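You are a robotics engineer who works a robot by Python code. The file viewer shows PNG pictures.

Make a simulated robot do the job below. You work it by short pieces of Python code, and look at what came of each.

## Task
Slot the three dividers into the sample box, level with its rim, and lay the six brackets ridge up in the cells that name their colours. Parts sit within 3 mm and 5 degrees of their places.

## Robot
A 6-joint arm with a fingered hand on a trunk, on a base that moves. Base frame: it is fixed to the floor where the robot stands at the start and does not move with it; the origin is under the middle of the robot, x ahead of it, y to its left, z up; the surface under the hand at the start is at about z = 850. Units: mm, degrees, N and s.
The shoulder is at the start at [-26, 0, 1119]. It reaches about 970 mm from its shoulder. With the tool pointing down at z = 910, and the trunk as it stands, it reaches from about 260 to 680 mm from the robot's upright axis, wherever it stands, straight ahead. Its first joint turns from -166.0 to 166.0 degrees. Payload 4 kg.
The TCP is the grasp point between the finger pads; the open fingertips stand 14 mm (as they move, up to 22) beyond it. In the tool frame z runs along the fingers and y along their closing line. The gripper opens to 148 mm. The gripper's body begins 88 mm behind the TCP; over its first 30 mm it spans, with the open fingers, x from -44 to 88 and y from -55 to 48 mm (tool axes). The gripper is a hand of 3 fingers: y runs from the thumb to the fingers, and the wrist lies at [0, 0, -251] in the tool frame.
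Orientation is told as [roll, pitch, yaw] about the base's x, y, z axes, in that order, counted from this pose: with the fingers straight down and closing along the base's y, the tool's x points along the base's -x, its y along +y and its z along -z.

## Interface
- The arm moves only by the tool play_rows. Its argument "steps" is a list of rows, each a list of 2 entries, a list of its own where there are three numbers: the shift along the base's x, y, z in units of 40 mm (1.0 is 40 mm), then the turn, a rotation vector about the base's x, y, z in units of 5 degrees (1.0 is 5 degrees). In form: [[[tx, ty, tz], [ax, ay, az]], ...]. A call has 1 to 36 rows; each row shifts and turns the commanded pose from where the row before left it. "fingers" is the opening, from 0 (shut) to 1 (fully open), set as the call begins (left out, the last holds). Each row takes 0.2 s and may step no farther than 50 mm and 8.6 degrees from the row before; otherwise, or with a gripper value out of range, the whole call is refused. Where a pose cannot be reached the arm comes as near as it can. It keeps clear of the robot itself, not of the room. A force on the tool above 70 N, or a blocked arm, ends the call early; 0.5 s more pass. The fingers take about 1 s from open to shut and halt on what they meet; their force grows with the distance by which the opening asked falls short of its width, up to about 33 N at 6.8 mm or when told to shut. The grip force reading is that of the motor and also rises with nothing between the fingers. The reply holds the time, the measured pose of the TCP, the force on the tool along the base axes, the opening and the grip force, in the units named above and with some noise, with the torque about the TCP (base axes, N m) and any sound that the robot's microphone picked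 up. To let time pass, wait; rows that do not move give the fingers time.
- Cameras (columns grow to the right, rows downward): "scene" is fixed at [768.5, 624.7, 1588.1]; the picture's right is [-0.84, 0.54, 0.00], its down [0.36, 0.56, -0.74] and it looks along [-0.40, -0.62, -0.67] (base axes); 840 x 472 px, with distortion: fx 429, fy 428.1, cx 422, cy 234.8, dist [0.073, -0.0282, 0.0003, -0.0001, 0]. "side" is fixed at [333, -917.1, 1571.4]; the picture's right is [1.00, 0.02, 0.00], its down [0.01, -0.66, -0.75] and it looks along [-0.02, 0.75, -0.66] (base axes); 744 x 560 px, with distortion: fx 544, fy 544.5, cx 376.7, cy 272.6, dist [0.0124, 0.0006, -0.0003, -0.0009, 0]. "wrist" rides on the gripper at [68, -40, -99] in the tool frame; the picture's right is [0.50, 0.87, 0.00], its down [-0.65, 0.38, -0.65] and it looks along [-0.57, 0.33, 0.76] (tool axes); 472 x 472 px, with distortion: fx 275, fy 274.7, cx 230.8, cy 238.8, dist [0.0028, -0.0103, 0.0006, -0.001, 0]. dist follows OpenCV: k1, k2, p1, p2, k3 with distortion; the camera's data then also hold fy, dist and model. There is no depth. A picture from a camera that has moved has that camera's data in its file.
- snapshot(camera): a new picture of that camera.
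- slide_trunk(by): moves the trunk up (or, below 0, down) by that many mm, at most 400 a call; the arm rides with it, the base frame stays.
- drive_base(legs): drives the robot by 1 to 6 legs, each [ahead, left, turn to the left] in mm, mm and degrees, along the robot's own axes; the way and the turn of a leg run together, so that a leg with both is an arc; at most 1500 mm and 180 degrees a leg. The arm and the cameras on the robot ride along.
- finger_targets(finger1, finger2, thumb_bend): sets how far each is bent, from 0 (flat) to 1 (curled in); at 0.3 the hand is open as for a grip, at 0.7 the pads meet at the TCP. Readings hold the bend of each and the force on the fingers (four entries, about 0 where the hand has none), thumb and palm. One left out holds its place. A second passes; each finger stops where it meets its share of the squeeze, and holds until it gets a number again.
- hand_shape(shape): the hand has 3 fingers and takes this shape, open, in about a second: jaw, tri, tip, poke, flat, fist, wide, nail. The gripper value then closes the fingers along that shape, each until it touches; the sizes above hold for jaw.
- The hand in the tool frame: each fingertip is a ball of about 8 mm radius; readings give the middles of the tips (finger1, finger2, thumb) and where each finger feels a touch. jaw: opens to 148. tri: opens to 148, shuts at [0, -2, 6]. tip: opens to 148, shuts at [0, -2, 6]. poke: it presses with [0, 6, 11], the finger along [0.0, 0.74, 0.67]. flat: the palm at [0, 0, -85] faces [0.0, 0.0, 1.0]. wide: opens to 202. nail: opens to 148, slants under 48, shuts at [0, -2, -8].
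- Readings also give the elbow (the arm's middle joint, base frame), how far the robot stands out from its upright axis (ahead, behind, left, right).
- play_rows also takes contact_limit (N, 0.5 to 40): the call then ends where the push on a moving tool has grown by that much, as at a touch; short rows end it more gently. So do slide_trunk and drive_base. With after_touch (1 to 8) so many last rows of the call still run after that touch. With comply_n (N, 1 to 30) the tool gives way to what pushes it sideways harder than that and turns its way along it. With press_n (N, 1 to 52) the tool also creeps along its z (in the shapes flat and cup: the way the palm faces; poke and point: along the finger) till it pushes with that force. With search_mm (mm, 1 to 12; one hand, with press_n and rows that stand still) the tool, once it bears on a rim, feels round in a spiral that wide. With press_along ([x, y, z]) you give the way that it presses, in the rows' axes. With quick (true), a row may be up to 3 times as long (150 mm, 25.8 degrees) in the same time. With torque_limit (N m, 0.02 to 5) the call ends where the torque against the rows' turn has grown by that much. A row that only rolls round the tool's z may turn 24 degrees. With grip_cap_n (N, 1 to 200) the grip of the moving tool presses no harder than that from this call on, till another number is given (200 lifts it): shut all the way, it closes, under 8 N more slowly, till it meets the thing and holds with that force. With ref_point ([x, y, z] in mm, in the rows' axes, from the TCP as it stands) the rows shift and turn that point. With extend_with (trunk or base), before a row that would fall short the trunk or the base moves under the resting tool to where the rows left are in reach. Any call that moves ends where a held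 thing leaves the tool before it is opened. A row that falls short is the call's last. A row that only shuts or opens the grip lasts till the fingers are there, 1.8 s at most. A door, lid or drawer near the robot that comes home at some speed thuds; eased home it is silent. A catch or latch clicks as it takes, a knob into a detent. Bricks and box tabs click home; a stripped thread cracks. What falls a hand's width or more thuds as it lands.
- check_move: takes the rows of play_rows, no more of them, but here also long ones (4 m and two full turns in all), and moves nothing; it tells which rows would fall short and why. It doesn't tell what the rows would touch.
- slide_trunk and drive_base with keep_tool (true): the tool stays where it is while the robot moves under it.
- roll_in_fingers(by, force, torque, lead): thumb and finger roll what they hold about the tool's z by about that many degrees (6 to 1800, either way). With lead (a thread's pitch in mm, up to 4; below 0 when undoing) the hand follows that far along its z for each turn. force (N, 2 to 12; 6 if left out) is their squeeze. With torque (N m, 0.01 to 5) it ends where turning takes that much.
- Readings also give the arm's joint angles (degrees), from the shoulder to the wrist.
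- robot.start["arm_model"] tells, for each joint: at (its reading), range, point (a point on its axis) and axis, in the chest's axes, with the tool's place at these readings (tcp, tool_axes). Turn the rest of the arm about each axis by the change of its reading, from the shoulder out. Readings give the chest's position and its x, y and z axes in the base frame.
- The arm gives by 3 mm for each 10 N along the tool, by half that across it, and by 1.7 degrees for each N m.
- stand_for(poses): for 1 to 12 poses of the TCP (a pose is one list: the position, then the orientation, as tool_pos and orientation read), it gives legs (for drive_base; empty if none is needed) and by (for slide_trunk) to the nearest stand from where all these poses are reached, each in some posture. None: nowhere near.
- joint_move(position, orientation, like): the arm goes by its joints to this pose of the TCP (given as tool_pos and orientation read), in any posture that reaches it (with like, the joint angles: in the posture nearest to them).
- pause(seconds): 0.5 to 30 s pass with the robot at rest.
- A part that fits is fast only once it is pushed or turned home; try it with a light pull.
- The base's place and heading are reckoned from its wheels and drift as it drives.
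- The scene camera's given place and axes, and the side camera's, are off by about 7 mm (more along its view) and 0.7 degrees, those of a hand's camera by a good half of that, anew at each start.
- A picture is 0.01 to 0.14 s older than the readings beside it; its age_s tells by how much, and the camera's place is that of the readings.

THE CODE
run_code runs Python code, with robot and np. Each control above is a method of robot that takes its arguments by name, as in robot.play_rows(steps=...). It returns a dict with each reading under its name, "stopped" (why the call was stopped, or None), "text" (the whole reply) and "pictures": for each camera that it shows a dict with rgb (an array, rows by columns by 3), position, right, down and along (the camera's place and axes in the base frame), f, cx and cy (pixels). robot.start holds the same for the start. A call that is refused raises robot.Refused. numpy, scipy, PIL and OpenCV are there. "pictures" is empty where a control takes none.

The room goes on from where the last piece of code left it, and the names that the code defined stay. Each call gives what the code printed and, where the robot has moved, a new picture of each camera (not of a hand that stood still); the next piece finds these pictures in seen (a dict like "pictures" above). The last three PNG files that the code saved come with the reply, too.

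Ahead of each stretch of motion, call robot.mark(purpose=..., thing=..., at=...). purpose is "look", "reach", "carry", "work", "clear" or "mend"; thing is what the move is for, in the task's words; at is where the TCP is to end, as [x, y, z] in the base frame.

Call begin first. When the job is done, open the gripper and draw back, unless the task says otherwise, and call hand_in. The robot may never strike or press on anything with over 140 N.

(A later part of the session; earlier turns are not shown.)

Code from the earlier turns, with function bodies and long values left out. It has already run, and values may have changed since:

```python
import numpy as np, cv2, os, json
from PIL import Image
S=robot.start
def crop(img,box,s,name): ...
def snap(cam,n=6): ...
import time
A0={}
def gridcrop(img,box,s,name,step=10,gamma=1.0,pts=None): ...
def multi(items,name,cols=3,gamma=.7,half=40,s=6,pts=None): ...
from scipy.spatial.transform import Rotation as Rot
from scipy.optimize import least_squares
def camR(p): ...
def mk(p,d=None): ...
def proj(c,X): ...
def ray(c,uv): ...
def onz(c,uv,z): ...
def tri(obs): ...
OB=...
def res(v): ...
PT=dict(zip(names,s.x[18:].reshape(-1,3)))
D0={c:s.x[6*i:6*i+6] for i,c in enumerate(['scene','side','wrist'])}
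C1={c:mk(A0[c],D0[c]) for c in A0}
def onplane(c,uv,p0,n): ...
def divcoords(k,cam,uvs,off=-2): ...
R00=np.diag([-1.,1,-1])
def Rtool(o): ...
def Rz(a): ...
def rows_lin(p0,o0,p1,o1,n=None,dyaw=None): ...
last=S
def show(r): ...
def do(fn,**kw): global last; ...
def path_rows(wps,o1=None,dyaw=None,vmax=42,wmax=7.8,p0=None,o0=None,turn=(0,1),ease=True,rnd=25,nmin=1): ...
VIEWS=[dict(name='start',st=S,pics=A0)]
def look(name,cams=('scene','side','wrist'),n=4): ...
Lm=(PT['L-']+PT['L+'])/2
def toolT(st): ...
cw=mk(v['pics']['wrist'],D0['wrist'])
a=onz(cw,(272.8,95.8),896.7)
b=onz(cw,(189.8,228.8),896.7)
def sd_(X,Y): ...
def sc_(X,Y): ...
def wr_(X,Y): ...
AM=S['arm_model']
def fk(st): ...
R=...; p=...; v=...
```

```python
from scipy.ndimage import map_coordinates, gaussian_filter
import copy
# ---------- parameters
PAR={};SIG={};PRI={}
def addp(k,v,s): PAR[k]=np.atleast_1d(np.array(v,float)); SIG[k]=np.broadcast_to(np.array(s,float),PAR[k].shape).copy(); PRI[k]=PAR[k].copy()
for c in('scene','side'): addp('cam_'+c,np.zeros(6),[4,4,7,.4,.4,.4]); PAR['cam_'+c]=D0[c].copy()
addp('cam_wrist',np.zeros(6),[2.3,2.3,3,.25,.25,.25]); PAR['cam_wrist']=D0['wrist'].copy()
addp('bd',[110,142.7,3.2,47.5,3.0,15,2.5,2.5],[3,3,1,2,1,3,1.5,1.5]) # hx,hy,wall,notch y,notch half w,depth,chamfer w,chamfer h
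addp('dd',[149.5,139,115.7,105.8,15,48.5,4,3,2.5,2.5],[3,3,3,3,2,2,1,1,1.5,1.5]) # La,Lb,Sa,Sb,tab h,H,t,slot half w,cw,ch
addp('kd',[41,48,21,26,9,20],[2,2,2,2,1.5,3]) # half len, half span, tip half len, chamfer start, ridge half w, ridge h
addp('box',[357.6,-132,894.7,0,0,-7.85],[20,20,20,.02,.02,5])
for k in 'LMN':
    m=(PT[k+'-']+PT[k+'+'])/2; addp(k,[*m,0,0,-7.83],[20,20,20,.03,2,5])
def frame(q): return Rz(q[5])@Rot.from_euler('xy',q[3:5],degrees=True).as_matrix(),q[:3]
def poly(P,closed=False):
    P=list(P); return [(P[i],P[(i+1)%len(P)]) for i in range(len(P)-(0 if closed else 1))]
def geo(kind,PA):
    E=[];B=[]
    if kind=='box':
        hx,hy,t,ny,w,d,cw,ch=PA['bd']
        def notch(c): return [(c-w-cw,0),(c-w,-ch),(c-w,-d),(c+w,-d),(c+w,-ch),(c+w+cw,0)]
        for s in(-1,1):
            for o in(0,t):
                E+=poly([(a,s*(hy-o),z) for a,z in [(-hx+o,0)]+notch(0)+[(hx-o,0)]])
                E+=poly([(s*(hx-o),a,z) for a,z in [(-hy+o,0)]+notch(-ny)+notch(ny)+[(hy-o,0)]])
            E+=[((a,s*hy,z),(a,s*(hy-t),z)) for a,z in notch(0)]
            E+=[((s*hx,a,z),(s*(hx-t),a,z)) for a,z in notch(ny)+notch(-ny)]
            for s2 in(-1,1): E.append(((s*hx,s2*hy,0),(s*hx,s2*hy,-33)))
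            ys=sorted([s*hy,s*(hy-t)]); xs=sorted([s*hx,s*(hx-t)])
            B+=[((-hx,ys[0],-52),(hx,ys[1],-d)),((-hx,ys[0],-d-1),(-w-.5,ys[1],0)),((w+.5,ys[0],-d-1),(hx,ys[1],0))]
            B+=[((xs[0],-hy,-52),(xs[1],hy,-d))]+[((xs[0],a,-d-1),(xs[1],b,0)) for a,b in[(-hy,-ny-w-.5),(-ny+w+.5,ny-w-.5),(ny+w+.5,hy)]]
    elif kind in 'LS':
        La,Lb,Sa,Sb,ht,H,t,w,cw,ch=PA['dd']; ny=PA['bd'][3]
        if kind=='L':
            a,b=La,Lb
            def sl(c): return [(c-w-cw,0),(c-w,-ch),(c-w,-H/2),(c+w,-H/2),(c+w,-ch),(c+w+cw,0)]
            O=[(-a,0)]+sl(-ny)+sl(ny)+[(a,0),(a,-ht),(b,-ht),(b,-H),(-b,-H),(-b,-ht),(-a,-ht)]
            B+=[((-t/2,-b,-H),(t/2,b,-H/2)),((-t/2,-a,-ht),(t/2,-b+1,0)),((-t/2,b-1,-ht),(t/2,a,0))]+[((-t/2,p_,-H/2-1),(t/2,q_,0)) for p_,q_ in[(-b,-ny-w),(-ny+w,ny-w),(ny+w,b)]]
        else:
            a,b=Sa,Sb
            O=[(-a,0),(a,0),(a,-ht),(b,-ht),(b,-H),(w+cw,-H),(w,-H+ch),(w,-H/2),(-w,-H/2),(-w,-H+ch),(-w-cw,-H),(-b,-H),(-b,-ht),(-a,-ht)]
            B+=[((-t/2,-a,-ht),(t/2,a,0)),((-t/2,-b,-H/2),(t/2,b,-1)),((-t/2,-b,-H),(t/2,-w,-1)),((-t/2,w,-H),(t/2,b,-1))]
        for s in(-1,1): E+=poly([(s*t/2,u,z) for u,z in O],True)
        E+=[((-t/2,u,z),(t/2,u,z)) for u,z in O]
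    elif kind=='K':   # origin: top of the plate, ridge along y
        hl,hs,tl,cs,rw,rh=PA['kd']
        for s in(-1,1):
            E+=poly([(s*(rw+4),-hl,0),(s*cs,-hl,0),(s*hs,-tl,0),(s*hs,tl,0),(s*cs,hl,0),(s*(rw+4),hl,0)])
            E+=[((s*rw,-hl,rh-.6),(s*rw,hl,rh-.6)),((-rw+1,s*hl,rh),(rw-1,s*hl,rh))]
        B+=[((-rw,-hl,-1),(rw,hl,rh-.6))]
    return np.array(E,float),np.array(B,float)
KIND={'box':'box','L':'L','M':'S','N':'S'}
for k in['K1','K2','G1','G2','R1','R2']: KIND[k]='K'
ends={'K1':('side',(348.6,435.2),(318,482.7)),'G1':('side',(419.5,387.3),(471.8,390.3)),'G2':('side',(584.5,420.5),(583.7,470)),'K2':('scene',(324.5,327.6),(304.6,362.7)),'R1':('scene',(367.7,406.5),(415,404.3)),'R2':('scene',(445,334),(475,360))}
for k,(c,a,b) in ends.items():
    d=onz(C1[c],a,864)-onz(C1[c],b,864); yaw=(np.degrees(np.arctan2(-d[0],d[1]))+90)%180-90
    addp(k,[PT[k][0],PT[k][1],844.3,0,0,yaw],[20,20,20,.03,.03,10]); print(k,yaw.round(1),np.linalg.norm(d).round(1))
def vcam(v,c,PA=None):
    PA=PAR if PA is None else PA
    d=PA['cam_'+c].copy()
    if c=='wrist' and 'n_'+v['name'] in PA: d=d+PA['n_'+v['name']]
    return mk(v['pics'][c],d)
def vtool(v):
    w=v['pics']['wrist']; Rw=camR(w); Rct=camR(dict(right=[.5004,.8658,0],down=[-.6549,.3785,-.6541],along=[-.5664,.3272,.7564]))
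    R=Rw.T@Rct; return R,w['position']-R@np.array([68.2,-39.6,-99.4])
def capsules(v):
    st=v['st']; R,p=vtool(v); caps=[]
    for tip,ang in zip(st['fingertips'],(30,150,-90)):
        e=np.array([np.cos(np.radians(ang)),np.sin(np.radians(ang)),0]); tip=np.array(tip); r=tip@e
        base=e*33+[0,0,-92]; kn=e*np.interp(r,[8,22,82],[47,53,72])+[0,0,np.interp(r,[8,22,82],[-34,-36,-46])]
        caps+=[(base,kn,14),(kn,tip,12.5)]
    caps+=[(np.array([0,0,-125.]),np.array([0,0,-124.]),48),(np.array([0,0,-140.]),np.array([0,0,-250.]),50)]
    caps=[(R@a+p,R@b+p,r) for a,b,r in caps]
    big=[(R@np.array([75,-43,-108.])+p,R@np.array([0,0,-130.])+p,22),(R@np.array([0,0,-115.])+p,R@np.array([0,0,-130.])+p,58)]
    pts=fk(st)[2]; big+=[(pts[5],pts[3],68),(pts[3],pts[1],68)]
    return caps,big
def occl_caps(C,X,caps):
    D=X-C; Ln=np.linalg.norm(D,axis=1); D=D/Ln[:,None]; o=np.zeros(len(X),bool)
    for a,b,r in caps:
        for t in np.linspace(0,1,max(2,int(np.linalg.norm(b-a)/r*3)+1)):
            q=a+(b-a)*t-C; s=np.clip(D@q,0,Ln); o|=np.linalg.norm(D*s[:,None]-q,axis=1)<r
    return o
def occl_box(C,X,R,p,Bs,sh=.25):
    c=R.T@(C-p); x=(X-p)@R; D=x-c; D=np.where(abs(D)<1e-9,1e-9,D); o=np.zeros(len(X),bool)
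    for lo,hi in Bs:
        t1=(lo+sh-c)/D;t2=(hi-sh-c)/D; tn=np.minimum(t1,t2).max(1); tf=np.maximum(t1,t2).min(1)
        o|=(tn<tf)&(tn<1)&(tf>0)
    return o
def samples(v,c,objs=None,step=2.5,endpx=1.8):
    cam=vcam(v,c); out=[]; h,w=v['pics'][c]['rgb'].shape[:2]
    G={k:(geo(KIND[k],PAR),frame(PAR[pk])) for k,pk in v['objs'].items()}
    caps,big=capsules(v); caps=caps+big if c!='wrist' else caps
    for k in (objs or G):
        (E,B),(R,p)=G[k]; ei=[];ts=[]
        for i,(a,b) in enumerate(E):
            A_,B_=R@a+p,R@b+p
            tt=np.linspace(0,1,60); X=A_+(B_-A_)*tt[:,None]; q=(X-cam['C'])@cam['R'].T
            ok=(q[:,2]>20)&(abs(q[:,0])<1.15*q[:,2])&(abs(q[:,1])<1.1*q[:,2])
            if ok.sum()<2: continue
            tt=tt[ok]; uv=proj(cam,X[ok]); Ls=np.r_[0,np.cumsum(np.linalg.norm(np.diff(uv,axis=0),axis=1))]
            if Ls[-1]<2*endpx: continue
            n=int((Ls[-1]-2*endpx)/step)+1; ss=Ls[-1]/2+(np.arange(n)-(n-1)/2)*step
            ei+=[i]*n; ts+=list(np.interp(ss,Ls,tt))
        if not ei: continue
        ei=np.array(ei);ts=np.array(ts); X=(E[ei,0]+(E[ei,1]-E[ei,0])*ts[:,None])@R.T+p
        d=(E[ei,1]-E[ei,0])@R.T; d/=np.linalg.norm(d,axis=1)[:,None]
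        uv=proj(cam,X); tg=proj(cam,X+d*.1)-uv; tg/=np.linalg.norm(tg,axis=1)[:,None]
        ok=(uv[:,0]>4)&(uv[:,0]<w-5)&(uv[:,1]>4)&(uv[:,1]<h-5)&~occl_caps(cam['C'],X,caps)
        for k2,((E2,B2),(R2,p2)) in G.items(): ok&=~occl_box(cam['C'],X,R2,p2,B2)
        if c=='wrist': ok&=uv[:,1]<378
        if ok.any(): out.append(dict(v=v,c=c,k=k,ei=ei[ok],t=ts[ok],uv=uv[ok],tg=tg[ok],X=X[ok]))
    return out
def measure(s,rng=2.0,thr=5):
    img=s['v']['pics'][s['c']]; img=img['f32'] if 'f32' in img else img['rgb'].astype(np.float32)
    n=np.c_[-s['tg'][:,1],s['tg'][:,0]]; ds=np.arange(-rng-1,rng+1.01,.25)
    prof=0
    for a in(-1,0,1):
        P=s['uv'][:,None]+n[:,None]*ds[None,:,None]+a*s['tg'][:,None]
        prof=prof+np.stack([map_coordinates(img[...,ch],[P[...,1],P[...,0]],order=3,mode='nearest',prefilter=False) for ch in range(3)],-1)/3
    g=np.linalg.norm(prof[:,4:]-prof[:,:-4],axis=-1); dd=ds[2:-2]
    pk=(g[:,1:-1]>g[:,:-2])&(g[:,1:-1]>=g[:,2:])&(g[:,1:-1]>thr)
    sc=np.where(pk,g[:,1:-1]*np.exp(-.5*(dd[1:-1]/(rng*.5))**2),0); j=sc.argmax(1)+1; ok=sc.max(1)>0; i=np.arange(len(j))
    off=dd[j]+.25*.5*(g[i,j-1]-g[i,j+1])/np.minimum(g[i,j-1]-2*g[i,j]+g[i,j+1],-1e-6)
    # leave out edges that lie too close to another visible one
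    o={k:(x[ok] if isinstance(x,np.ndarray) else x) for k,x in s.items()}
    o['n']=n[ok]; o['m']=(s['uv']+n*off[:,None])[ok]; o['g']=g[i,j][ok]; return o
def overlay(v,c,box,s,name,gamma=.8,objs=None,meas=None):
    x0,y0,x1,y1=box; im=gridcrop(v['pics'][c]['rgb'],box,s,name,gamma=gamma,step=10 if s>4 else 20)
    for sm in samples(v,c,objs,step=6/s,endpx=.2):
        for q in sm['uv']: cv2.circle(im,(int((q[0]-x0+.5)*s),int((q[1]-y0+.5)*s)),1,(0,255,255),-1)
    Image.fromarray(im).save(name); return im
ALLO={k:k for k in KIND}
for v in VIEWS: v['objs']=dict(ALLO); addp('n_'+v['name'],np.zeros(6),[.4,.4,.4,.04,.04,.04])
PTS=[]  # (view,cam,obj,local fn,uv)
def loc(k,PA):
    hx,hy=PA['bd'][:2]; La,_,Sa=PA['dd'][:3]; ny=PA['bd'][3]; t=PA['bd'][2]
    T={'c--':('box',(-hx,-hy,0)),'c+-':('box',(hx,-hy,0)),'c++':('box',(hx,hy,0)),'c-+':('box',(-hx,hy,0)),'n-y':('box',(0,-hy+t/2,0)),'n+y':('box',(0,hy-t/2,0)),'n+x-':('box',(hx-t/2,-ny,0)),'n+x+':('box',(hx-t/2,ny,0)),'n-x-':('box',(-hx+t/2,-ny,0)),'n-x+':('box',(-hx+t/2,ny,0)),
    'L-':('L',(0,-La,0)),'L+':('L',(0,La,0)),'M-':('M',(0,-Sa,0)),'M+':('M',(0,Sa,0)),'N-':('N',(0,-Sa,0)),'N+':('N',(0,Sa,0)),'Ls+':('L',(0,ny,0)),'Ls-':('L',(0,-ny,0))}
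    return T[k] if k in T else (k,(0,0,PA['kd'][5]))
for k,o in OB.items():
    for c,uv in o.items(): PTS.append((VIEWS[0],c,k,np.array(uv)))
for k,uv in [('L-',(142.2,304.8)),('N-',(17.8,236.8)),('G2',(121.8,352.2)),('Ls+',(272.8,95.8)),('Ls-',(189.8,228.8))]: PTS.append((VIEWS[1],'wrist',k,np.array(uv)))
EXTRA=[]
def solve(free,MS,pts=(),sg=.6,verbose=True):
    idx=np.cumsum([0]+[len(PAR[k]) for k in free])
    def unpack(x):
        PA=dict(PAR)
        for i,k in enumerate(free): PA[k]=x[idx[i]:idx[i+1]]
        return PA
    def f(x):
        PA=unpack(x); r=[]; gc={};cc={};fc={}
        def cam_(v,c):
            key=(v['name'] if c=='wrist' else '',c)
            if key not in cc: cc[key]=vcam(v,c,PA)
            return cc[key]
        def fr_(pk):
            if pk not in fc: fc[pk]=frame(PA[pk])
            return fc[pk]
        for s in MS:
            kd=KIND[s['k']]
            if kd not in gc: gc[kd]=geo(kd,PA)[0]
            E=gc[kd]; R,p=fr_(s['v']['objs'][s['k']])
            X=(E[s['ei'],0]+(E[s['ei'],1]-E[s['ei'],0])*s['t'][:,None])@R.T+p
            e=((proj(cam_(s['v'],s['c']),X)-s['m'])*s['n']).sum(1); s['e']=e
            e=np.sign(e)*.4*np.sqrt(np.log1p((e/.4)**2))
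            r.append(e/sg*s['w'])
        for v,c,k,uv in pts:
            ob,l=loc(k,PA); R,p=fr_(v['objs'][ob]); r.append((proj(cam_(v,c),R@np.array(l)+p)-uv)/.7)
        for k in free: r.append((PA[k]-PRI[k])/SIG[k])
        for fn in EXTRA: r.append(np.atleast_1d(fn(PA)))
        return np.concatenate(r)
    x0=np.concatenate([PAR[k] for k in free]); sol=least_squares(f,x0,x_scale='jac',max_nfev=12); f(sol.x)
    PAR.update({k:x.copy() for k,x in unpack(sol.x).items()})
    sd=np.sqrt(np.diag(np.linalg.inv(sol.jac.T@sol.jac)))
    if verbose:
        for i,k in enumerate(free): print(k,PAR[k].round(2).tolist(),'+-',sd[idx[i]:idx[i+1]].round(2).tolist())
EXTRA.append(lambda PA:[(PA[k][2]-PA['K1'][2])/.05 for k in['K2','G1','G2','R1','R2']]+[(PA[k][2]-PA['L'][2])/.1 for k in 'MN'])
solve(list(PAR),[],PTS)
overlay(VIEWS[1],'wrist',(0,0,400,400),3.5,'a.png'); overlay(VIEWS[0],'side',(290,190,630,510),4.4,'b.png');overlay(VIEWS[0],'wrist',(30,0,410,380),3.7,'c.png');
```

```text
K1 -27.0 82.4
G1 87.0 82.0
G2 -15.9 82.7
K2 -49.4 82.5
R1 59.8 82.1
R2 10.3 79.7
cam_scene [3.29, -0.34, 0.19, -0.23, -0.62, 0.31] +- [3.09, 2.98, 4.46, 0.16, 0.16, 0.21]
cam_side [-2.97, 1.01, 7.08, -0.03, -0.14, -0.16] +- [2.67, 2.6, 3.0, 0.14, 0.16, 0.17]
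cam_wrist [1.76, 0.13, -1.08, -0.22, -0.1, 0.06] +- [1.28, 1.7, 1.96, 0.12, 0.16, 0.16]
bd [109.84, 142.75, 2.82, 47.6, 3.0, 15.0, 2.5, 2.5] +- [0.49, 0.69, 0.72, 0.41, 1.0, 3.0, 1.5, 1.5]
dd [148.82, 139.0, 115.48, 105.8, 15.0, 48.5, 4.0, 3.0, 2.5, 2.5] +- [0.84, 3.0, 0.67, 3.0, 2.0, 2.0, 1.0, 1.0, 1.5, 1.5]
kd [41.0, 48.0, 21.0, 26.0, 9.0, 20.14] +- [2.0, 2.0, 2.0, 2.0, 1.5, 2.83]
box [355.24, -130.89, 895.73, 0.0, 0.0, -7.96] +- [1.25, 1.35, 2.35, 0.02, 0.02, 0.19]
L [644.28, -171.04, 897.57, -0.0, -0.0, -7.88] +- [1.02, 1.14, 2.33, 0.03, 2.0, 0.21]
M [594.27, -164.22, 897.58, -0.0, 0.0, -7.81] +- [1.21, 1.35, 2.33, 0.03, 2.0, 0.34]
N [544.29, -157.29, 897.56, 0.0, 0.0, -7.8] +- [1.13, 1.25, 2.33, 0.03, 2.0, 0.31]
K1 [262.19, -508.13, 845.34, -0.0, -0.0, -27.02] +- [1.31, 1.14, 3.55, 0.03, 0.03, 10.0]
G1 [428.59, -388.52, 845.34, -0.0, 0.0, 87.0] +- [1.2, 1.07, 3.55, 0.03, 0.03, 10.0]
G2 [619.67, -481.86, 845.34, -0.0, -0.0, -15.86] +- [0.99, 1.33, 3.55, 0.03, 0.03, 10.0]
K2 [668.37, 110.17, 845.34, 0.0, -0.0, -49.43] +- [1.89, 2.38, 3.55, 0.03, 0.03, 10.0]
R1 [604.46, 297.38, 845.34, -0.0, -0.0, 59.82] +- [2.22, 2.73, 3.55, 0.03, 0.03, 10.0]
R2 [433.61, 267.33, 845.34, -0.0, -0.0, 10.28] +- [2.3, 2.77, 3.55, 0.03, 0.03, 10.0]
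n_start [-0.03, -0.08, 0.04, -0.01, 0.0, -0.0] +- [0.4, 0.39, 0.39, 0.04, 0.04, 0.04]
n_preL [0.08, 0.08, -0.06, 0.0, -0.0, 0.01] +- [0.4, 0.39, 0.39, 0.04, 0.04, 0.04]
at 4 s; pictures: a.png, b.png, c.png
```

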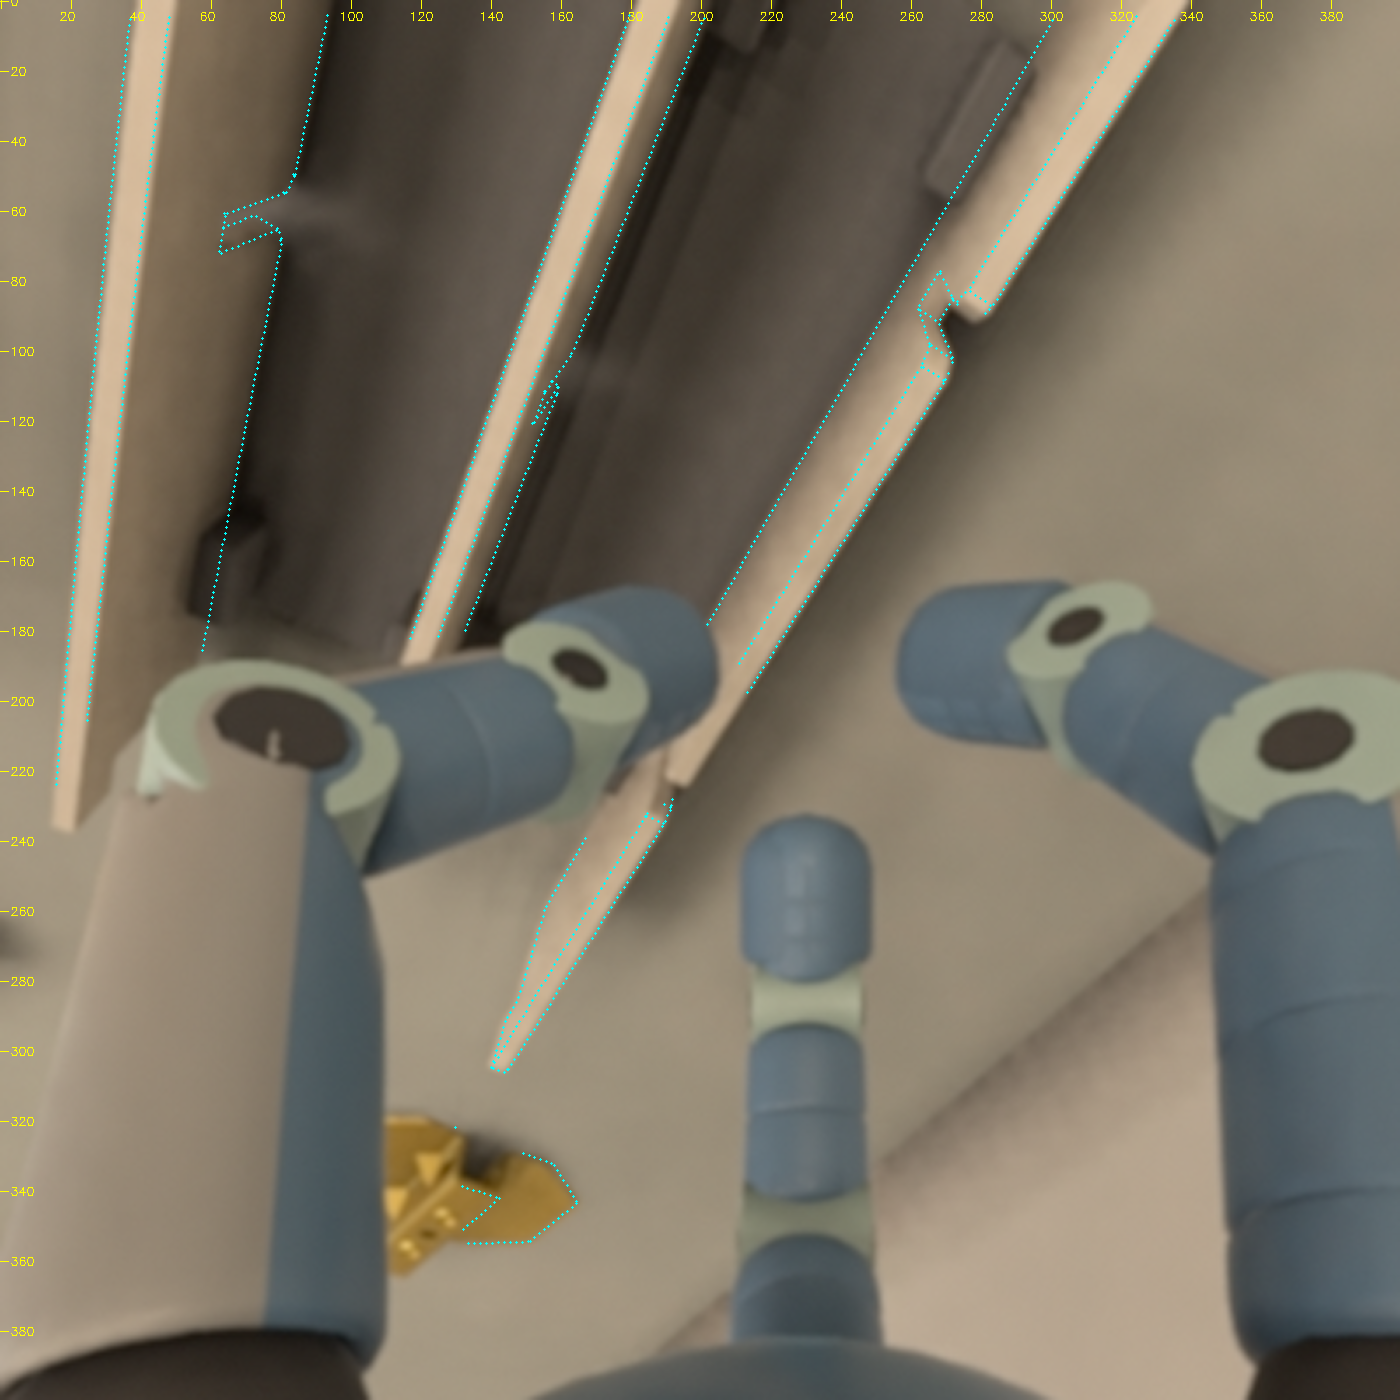

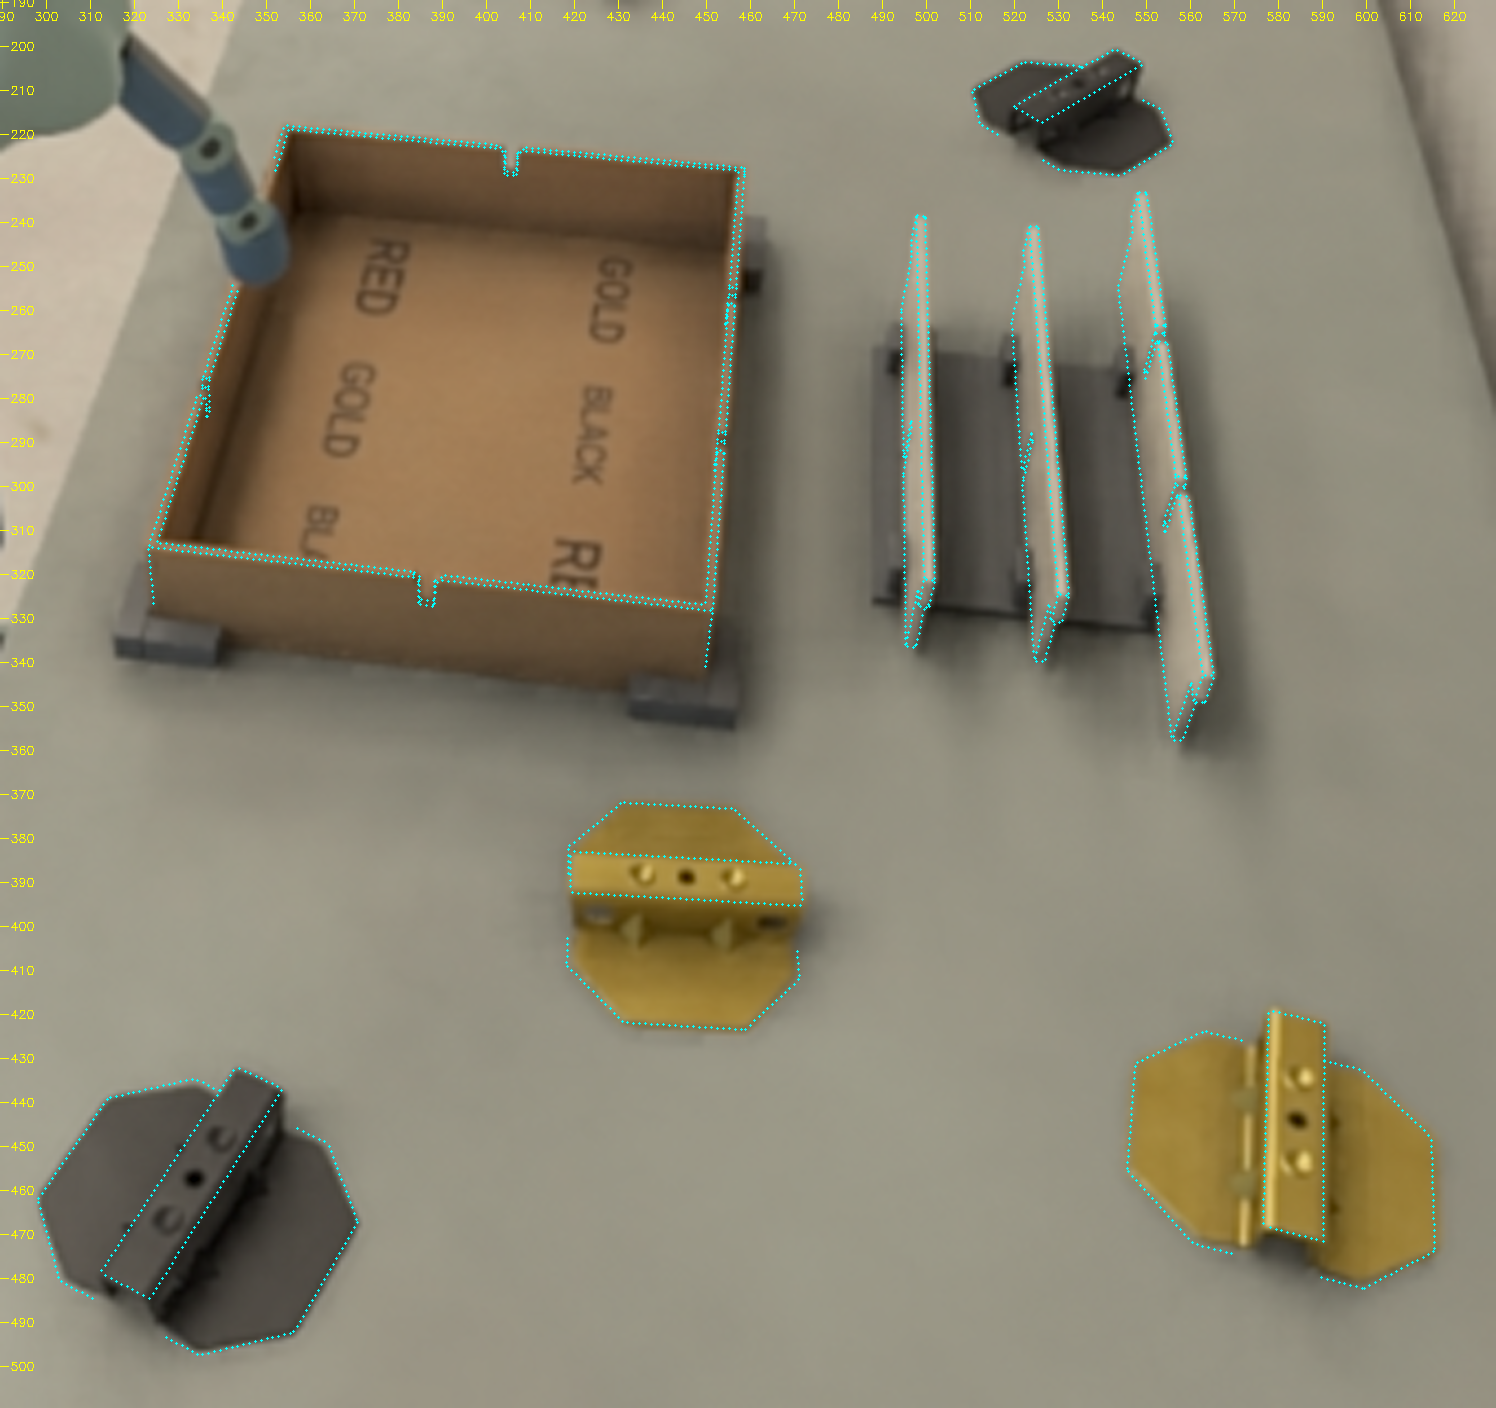

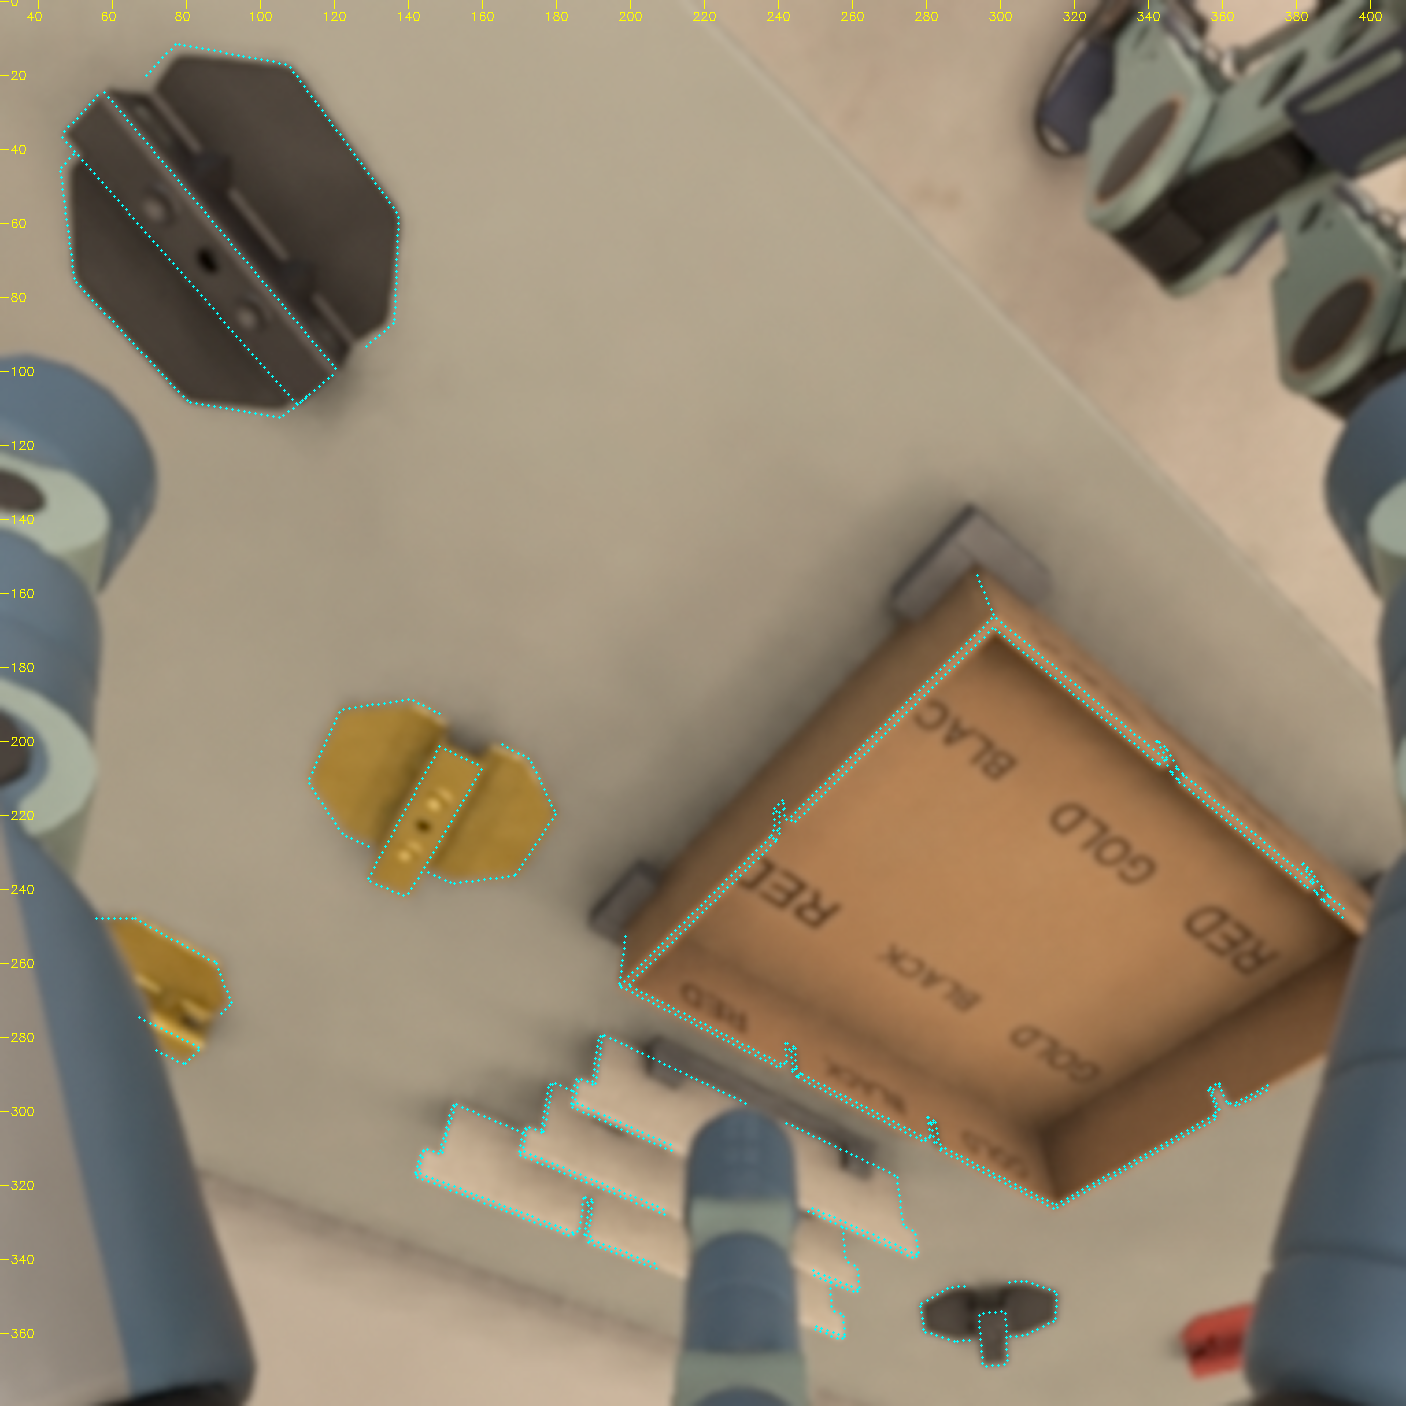

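```python
from scipy.spatial import cKDTree
_geo0=geo
addp('kd2',[39.5,40],[2,2])
def geo(kind,PA):
    if kind!='K': return _geo0(kind,PA)
    hl,hs,tl,cs,rw,rh=PA['kd']; h2,h3=PA['kd2']; E=[]
    for s in(-1,1):
        E+=poly([(s*(rw+4),-h3,0),(s*cs,-h2,0),(s*hs,-tl,0),(s*hs,tl,0),(s*cs,h2,0),(s*(rw+4),h3,0)])
        E+=[((s*rw,-hl,rh-.6),(s*rw,hl,rh-.6)),((-rw+1,s*hl,rh),(rw-1,s*hl,rh))]
    return np.array(E,float),np.array([((-rw,-hl,-1),(rw,hl,rh-.6))],float)
def meas_view(v,c,objs=None,rng=2.0,thr=5):
    ms=[measure(s,rng,thr) for s in samples(v,c,objs)]; ms=[m for m in ms if len(m['t'])]
    out=[]
    for m in ms:
        off=abs(((m['m']-m['uv'])*m['n']).sum(1)); T=cKDTree(m['uv']); keep=np.ones(len(off),bool); wt=np.ones(len(off))
        for i,j in T.query_pairs(3.6):
            if m['ei'][i]!=m['ei'][j] and abs(m['n'][i]@m['n'][j])>.9:
                if abs((m['m'][i]-m['m'][j])@m['n'][i])<.8:
                    a,b=(i,j) if off[i]>off[j] else (j,i); keep[a]=False; wt[b]=.5
                else: wt[i]=min(wt[i],.7); wt[j]=min(wt[j],.7)
        wt*=np.clip(m['g']/20,.3,1)
        m['w']=wt; m={k:(x[keep] if isinstance(x,np.ndarray) else x) for k,x in m.items()}
        cnt=np.bincount(m['ei'])[m['ei']]; m['w']=m['w']/np.sqrt(np.maximum(1,cnt/8)); out.append(m)
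    return out
def fit(views,free,rngs=(2.5,1.8,1.5),objs=None,pts=(),sg=.35,cams=None):
    for i,rng in enumerate(rngs):
        MS=[m for v in views for c in v['pics'] if c not in v.get('skip',()) and (cams is None or c in cams) for m in meas_view(v,c,objs,rng)]
        solve(free,MS,pts,sg,verbose=i==len(rngs)-1)
    d={}
    for m in MS: d.setdefault((m['v']['name'],m['c']),[]).extend(m['e'])
    print({k:(len(e),round(float(np.median(np.abs(e))),2)) for k,e in d.items()})
    return MS
VIEWS[1]['skip']=('scene','side')
t=time.time(); MS=fit(VIEWS,list(PAR),pts=PTS); print(time.time()-t)
overlay(VIEWS[1],'wrist',(0,0,400,400),3.5,'a.png'); overlay(VIEWS[0],'wrist',(130,130,410,380),5,'b.png');
```

```text
cam_scene [1.15, 2.47, 1.38, -0.46, -0.72, 0.45] +- [2.52, 1.97, 3.29, 0.05, 0.1, 0.1]
cam_side [-0.03, 3.22, 8.54, -0.19, -0.02, -0.27] +- [1.43, 1.61, 2.19, 0.03, 0.1, 0.09]
cam_wrist [0.81, 1.82, -1.42, -0.26, -0.16, 0.11] +- [0.99, 1.47, 1.68, 0.04, 0.1, 0.11]
bd [110.64, 143.49, 4.55, 47.29, 3.19, 14.98, 2.5, 2.5] +- [0.3, 0.42, 0.12, 0.18, 0.46, 0.86, 1.5, 1.5]
dd [148.54, 138.75, 115.49, 105.37, 14.13, 47.6, 4.1, 2.87, 1.54, 3.46] +- [0.53, 0.61, 0.46, 0.6, 0.43, 0.3, 0.05, 0.1, 0.15, 1.28]
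kd [41.25, 48.73, 21.15, 24.63, 9.31, 19.52] +- [0.13, 0.14, 0.14, 0.33, 0.08, 0.14]
box [355.6, -131.31, 897.86, 0.01, -0.0, -7.96] +- [0.91, 1.01, 2.06, 0.02, 0.02, 0.13]
L [643.75, -172.11, 898.96, 0.0, -0.02, -7.97] +- [0.84, 0.89, 2.07, 0.03, 0.15, 0.13]
M [594.05, -165.1, 898.98, -0.0, -0.07, -7.99] +- [0.81, 0.97, 2.07, 0.03, 0.1, 0.14]
N [544.41, -158.31, 898.94, 0.0, 0.06, -7.95] +- [0.79, 0.89, 2.07, 0.03, 0.14, 0.14]
K1 [263.42, -508.17, 846.35, -0.0, 0.01, -27.43] +- [0.77, 0.7, 2.11, 0.03, 0.03, 0.2]
G1 [429.53, -388.6, 846.33, -0.0, -0.0, 87.33] +- [0.53, 0.49, 2.11, 0.03, 0.03, 0.3]
G2 [620.12, -481.94, 846.36, -0.0, 0.01, -16.21] +- [0.57, 0.52, 2.11, 0.03, 0.03, 0.27]
K2 [668.2, 110.06, 846.38, -0.01, -0.0, -50.07] +- [1.39, 1.57, 2.11, 0.03, 0.03, 0.38]
R1 [604.44, 297.24, 846.34, -0.0, 0.0, 59.88] +- [1.73, 2.0, 2.11, 0.03, 0.03, 0.35]
R2 [434.1, 267.1, 846.36, 0.0, -0.0, 9.53] +- [1.66, 1.94, 2.11, 0.03, 0.03, 0.44]
n_start [0.01, 0.08, -0.1, -0.03, 0.02, -0.01] +- [0.4, 0.37, 0.38, 0.04, 0.04, 0.04]
n_preL [0.01, -0.02, 0.08, 0.02, -0.02, 0.01] +- [0.4, 0.38, 0.37, 0.04, 0.04, 0.04]
kd2 [39.8, 39.2] +- [0.25, 0.3]
{('start', 'scene'): (691, 0.1), ('start', 'side'): (972, 0.14), ('start', 'wrist'): (734, 0.16), ('preL', 'wrist'): (820, 0.11)}
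63.23071622848511
at 4 s; pictures: a.png, b.png
```

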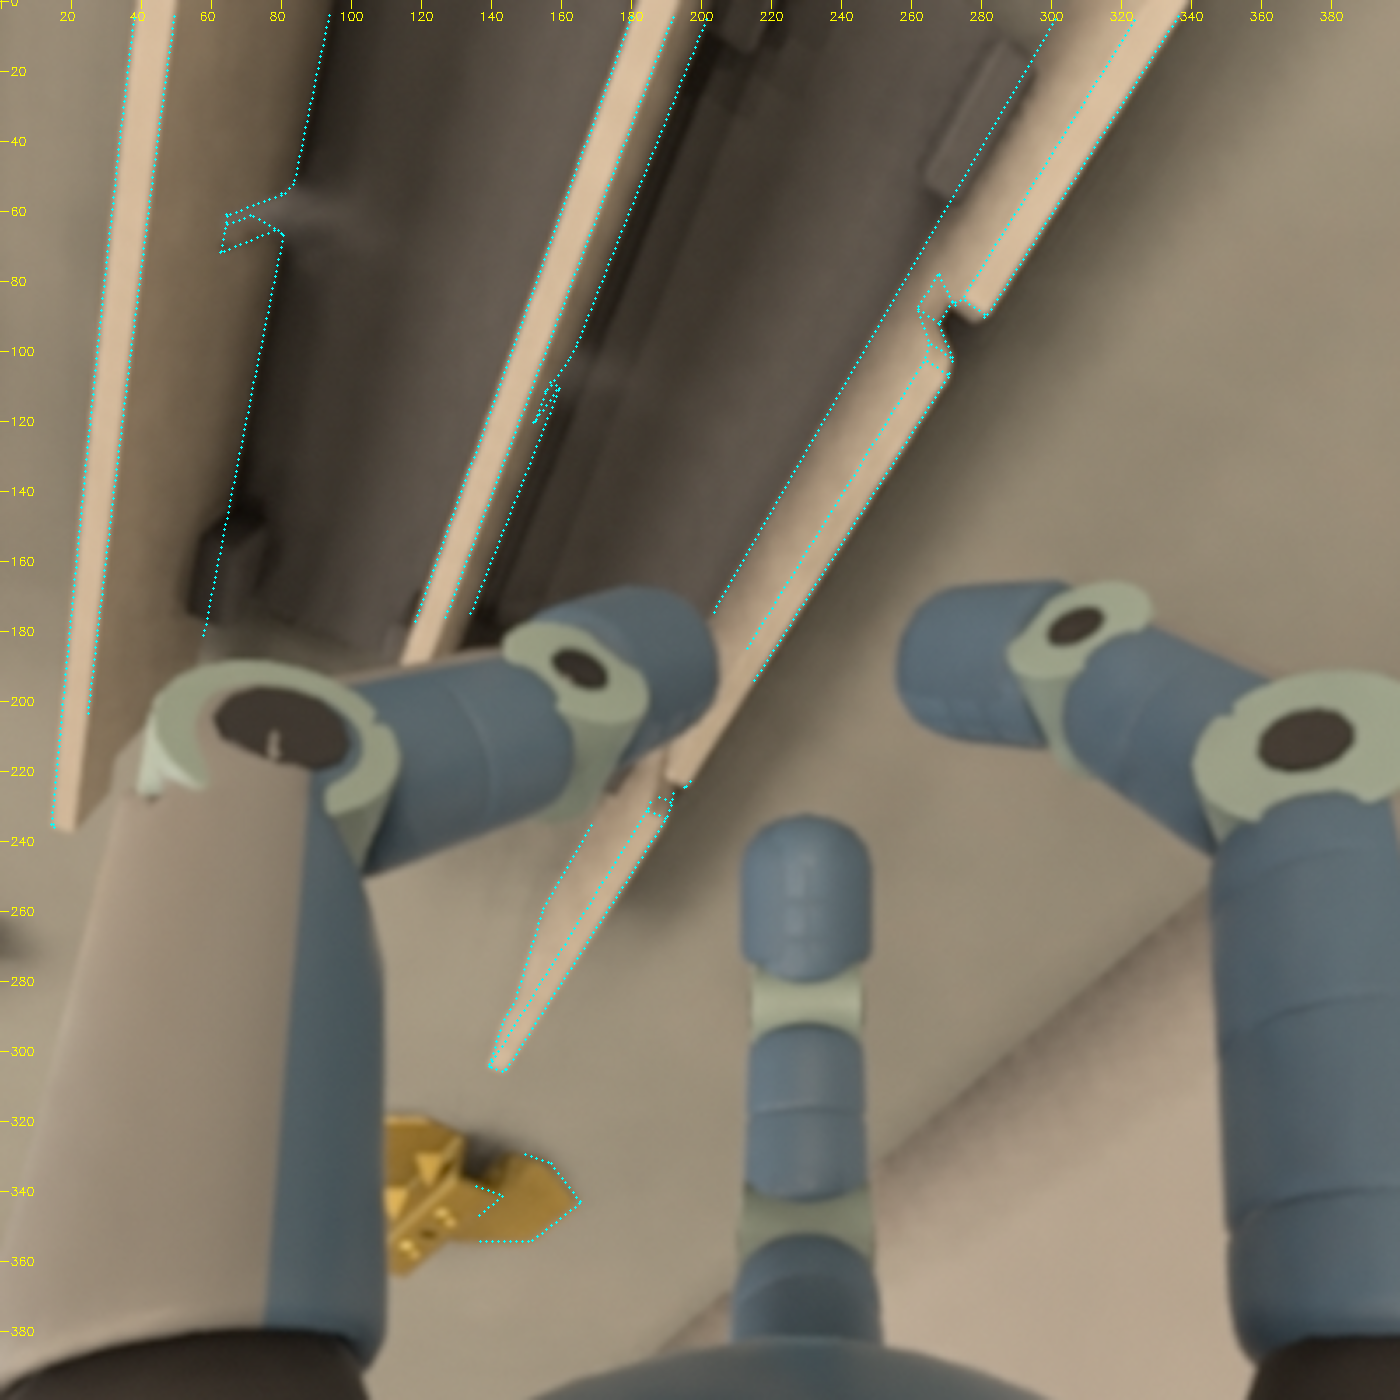

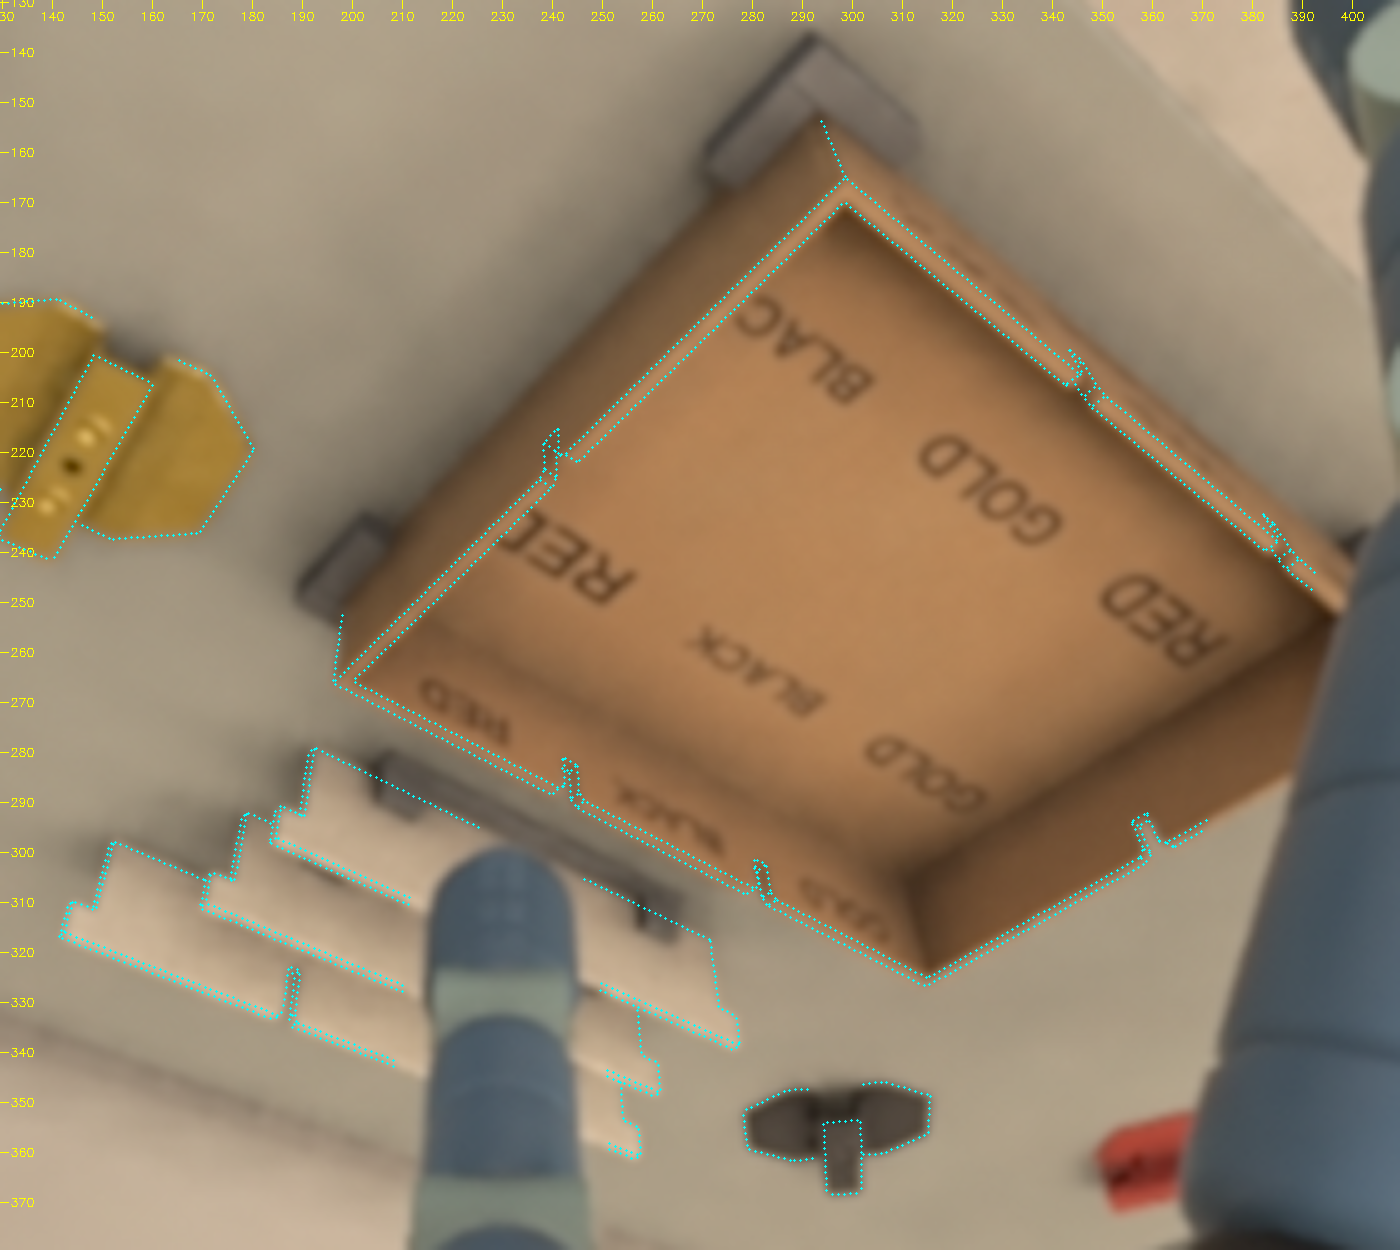

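```python
WT=dict(position=np.array([68.2,-39.6,-99.4]),right=[.5004,.8658,0],down=[-.6549,.3785,-.6541],along=[-.5664,.3272,.7564],**{k:A0['wrist'][k] for k in('f','fy','cx','cy','dist')})
def drawtips(v,c,box,s,name,d=None,rad=(8,)):
    im=gridcrop(v['pics'][c]['rgb'],box,s,name,gamma=.7)
    R,p=vtool(v); cam=vcam(v,c) if d is None else mk(v['pics'][c],d)
    for tp in v['st']['fingertips']:
        X=R@tp+p; a=X-cam['C']; a/=np.linalg.norm(a); e1=np.cross(a,[.3,.2,1]);e1/=np.linalg.norm(e1);e2=np.cross(a,e1)
        for r_ in rad:
            for q in proj(cam,[X+r_*(np.cos(t)*e1+np.sin(t)*e2) for t in np.linspace(0,6.28,40)]+[X]): cv2.circle(im,(int((q[0]-box[0]+.5)*s),int((q[1]-box[1]+.5)*s)),1,(255,255,0),-1)
        print(c,proj(cam,X).round(1))
    Image.fromarray(im).save(name); return im
drawtips(VIEWS[1],'wrist',(140,150,320,300),7,'a.png',rad=(8,9))
a=drawtips(VIEWS[1],'side',(520,230,600,300),10,'b.png');b=drawtips(VIEWS[1],'scene',(240,195,320,265),10,'b.png')
c=drawtips(VIEWS[0],'side',(225,225,365,325),5,'b.png');d=drawtips(VIEWS[0],'scene',(360,70,450,120),10,'b.png')
Image.fromarray(np.vstack([np.hstack([a,b]),np.hstack([c,d])])).save('b.png')
```

```text
wrist [270. 198.]
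wrist [227.6 250.9]
wrist [187.3 197.1]
side [568.1 260.9]
side [570.3 274.6]
side [550.1 265.8]
scene [265.5 238.2]
scene [262.5 227.7]
scene [279.  229.2]
side [244.4 245.3]
side [346.1 246.3]
side [282.2 307.8]
scene [423.2  91.9]
scene [377.6 103.9]
scene [378.4  81.3]
at 4 s; pictures: a.png, b.png
```

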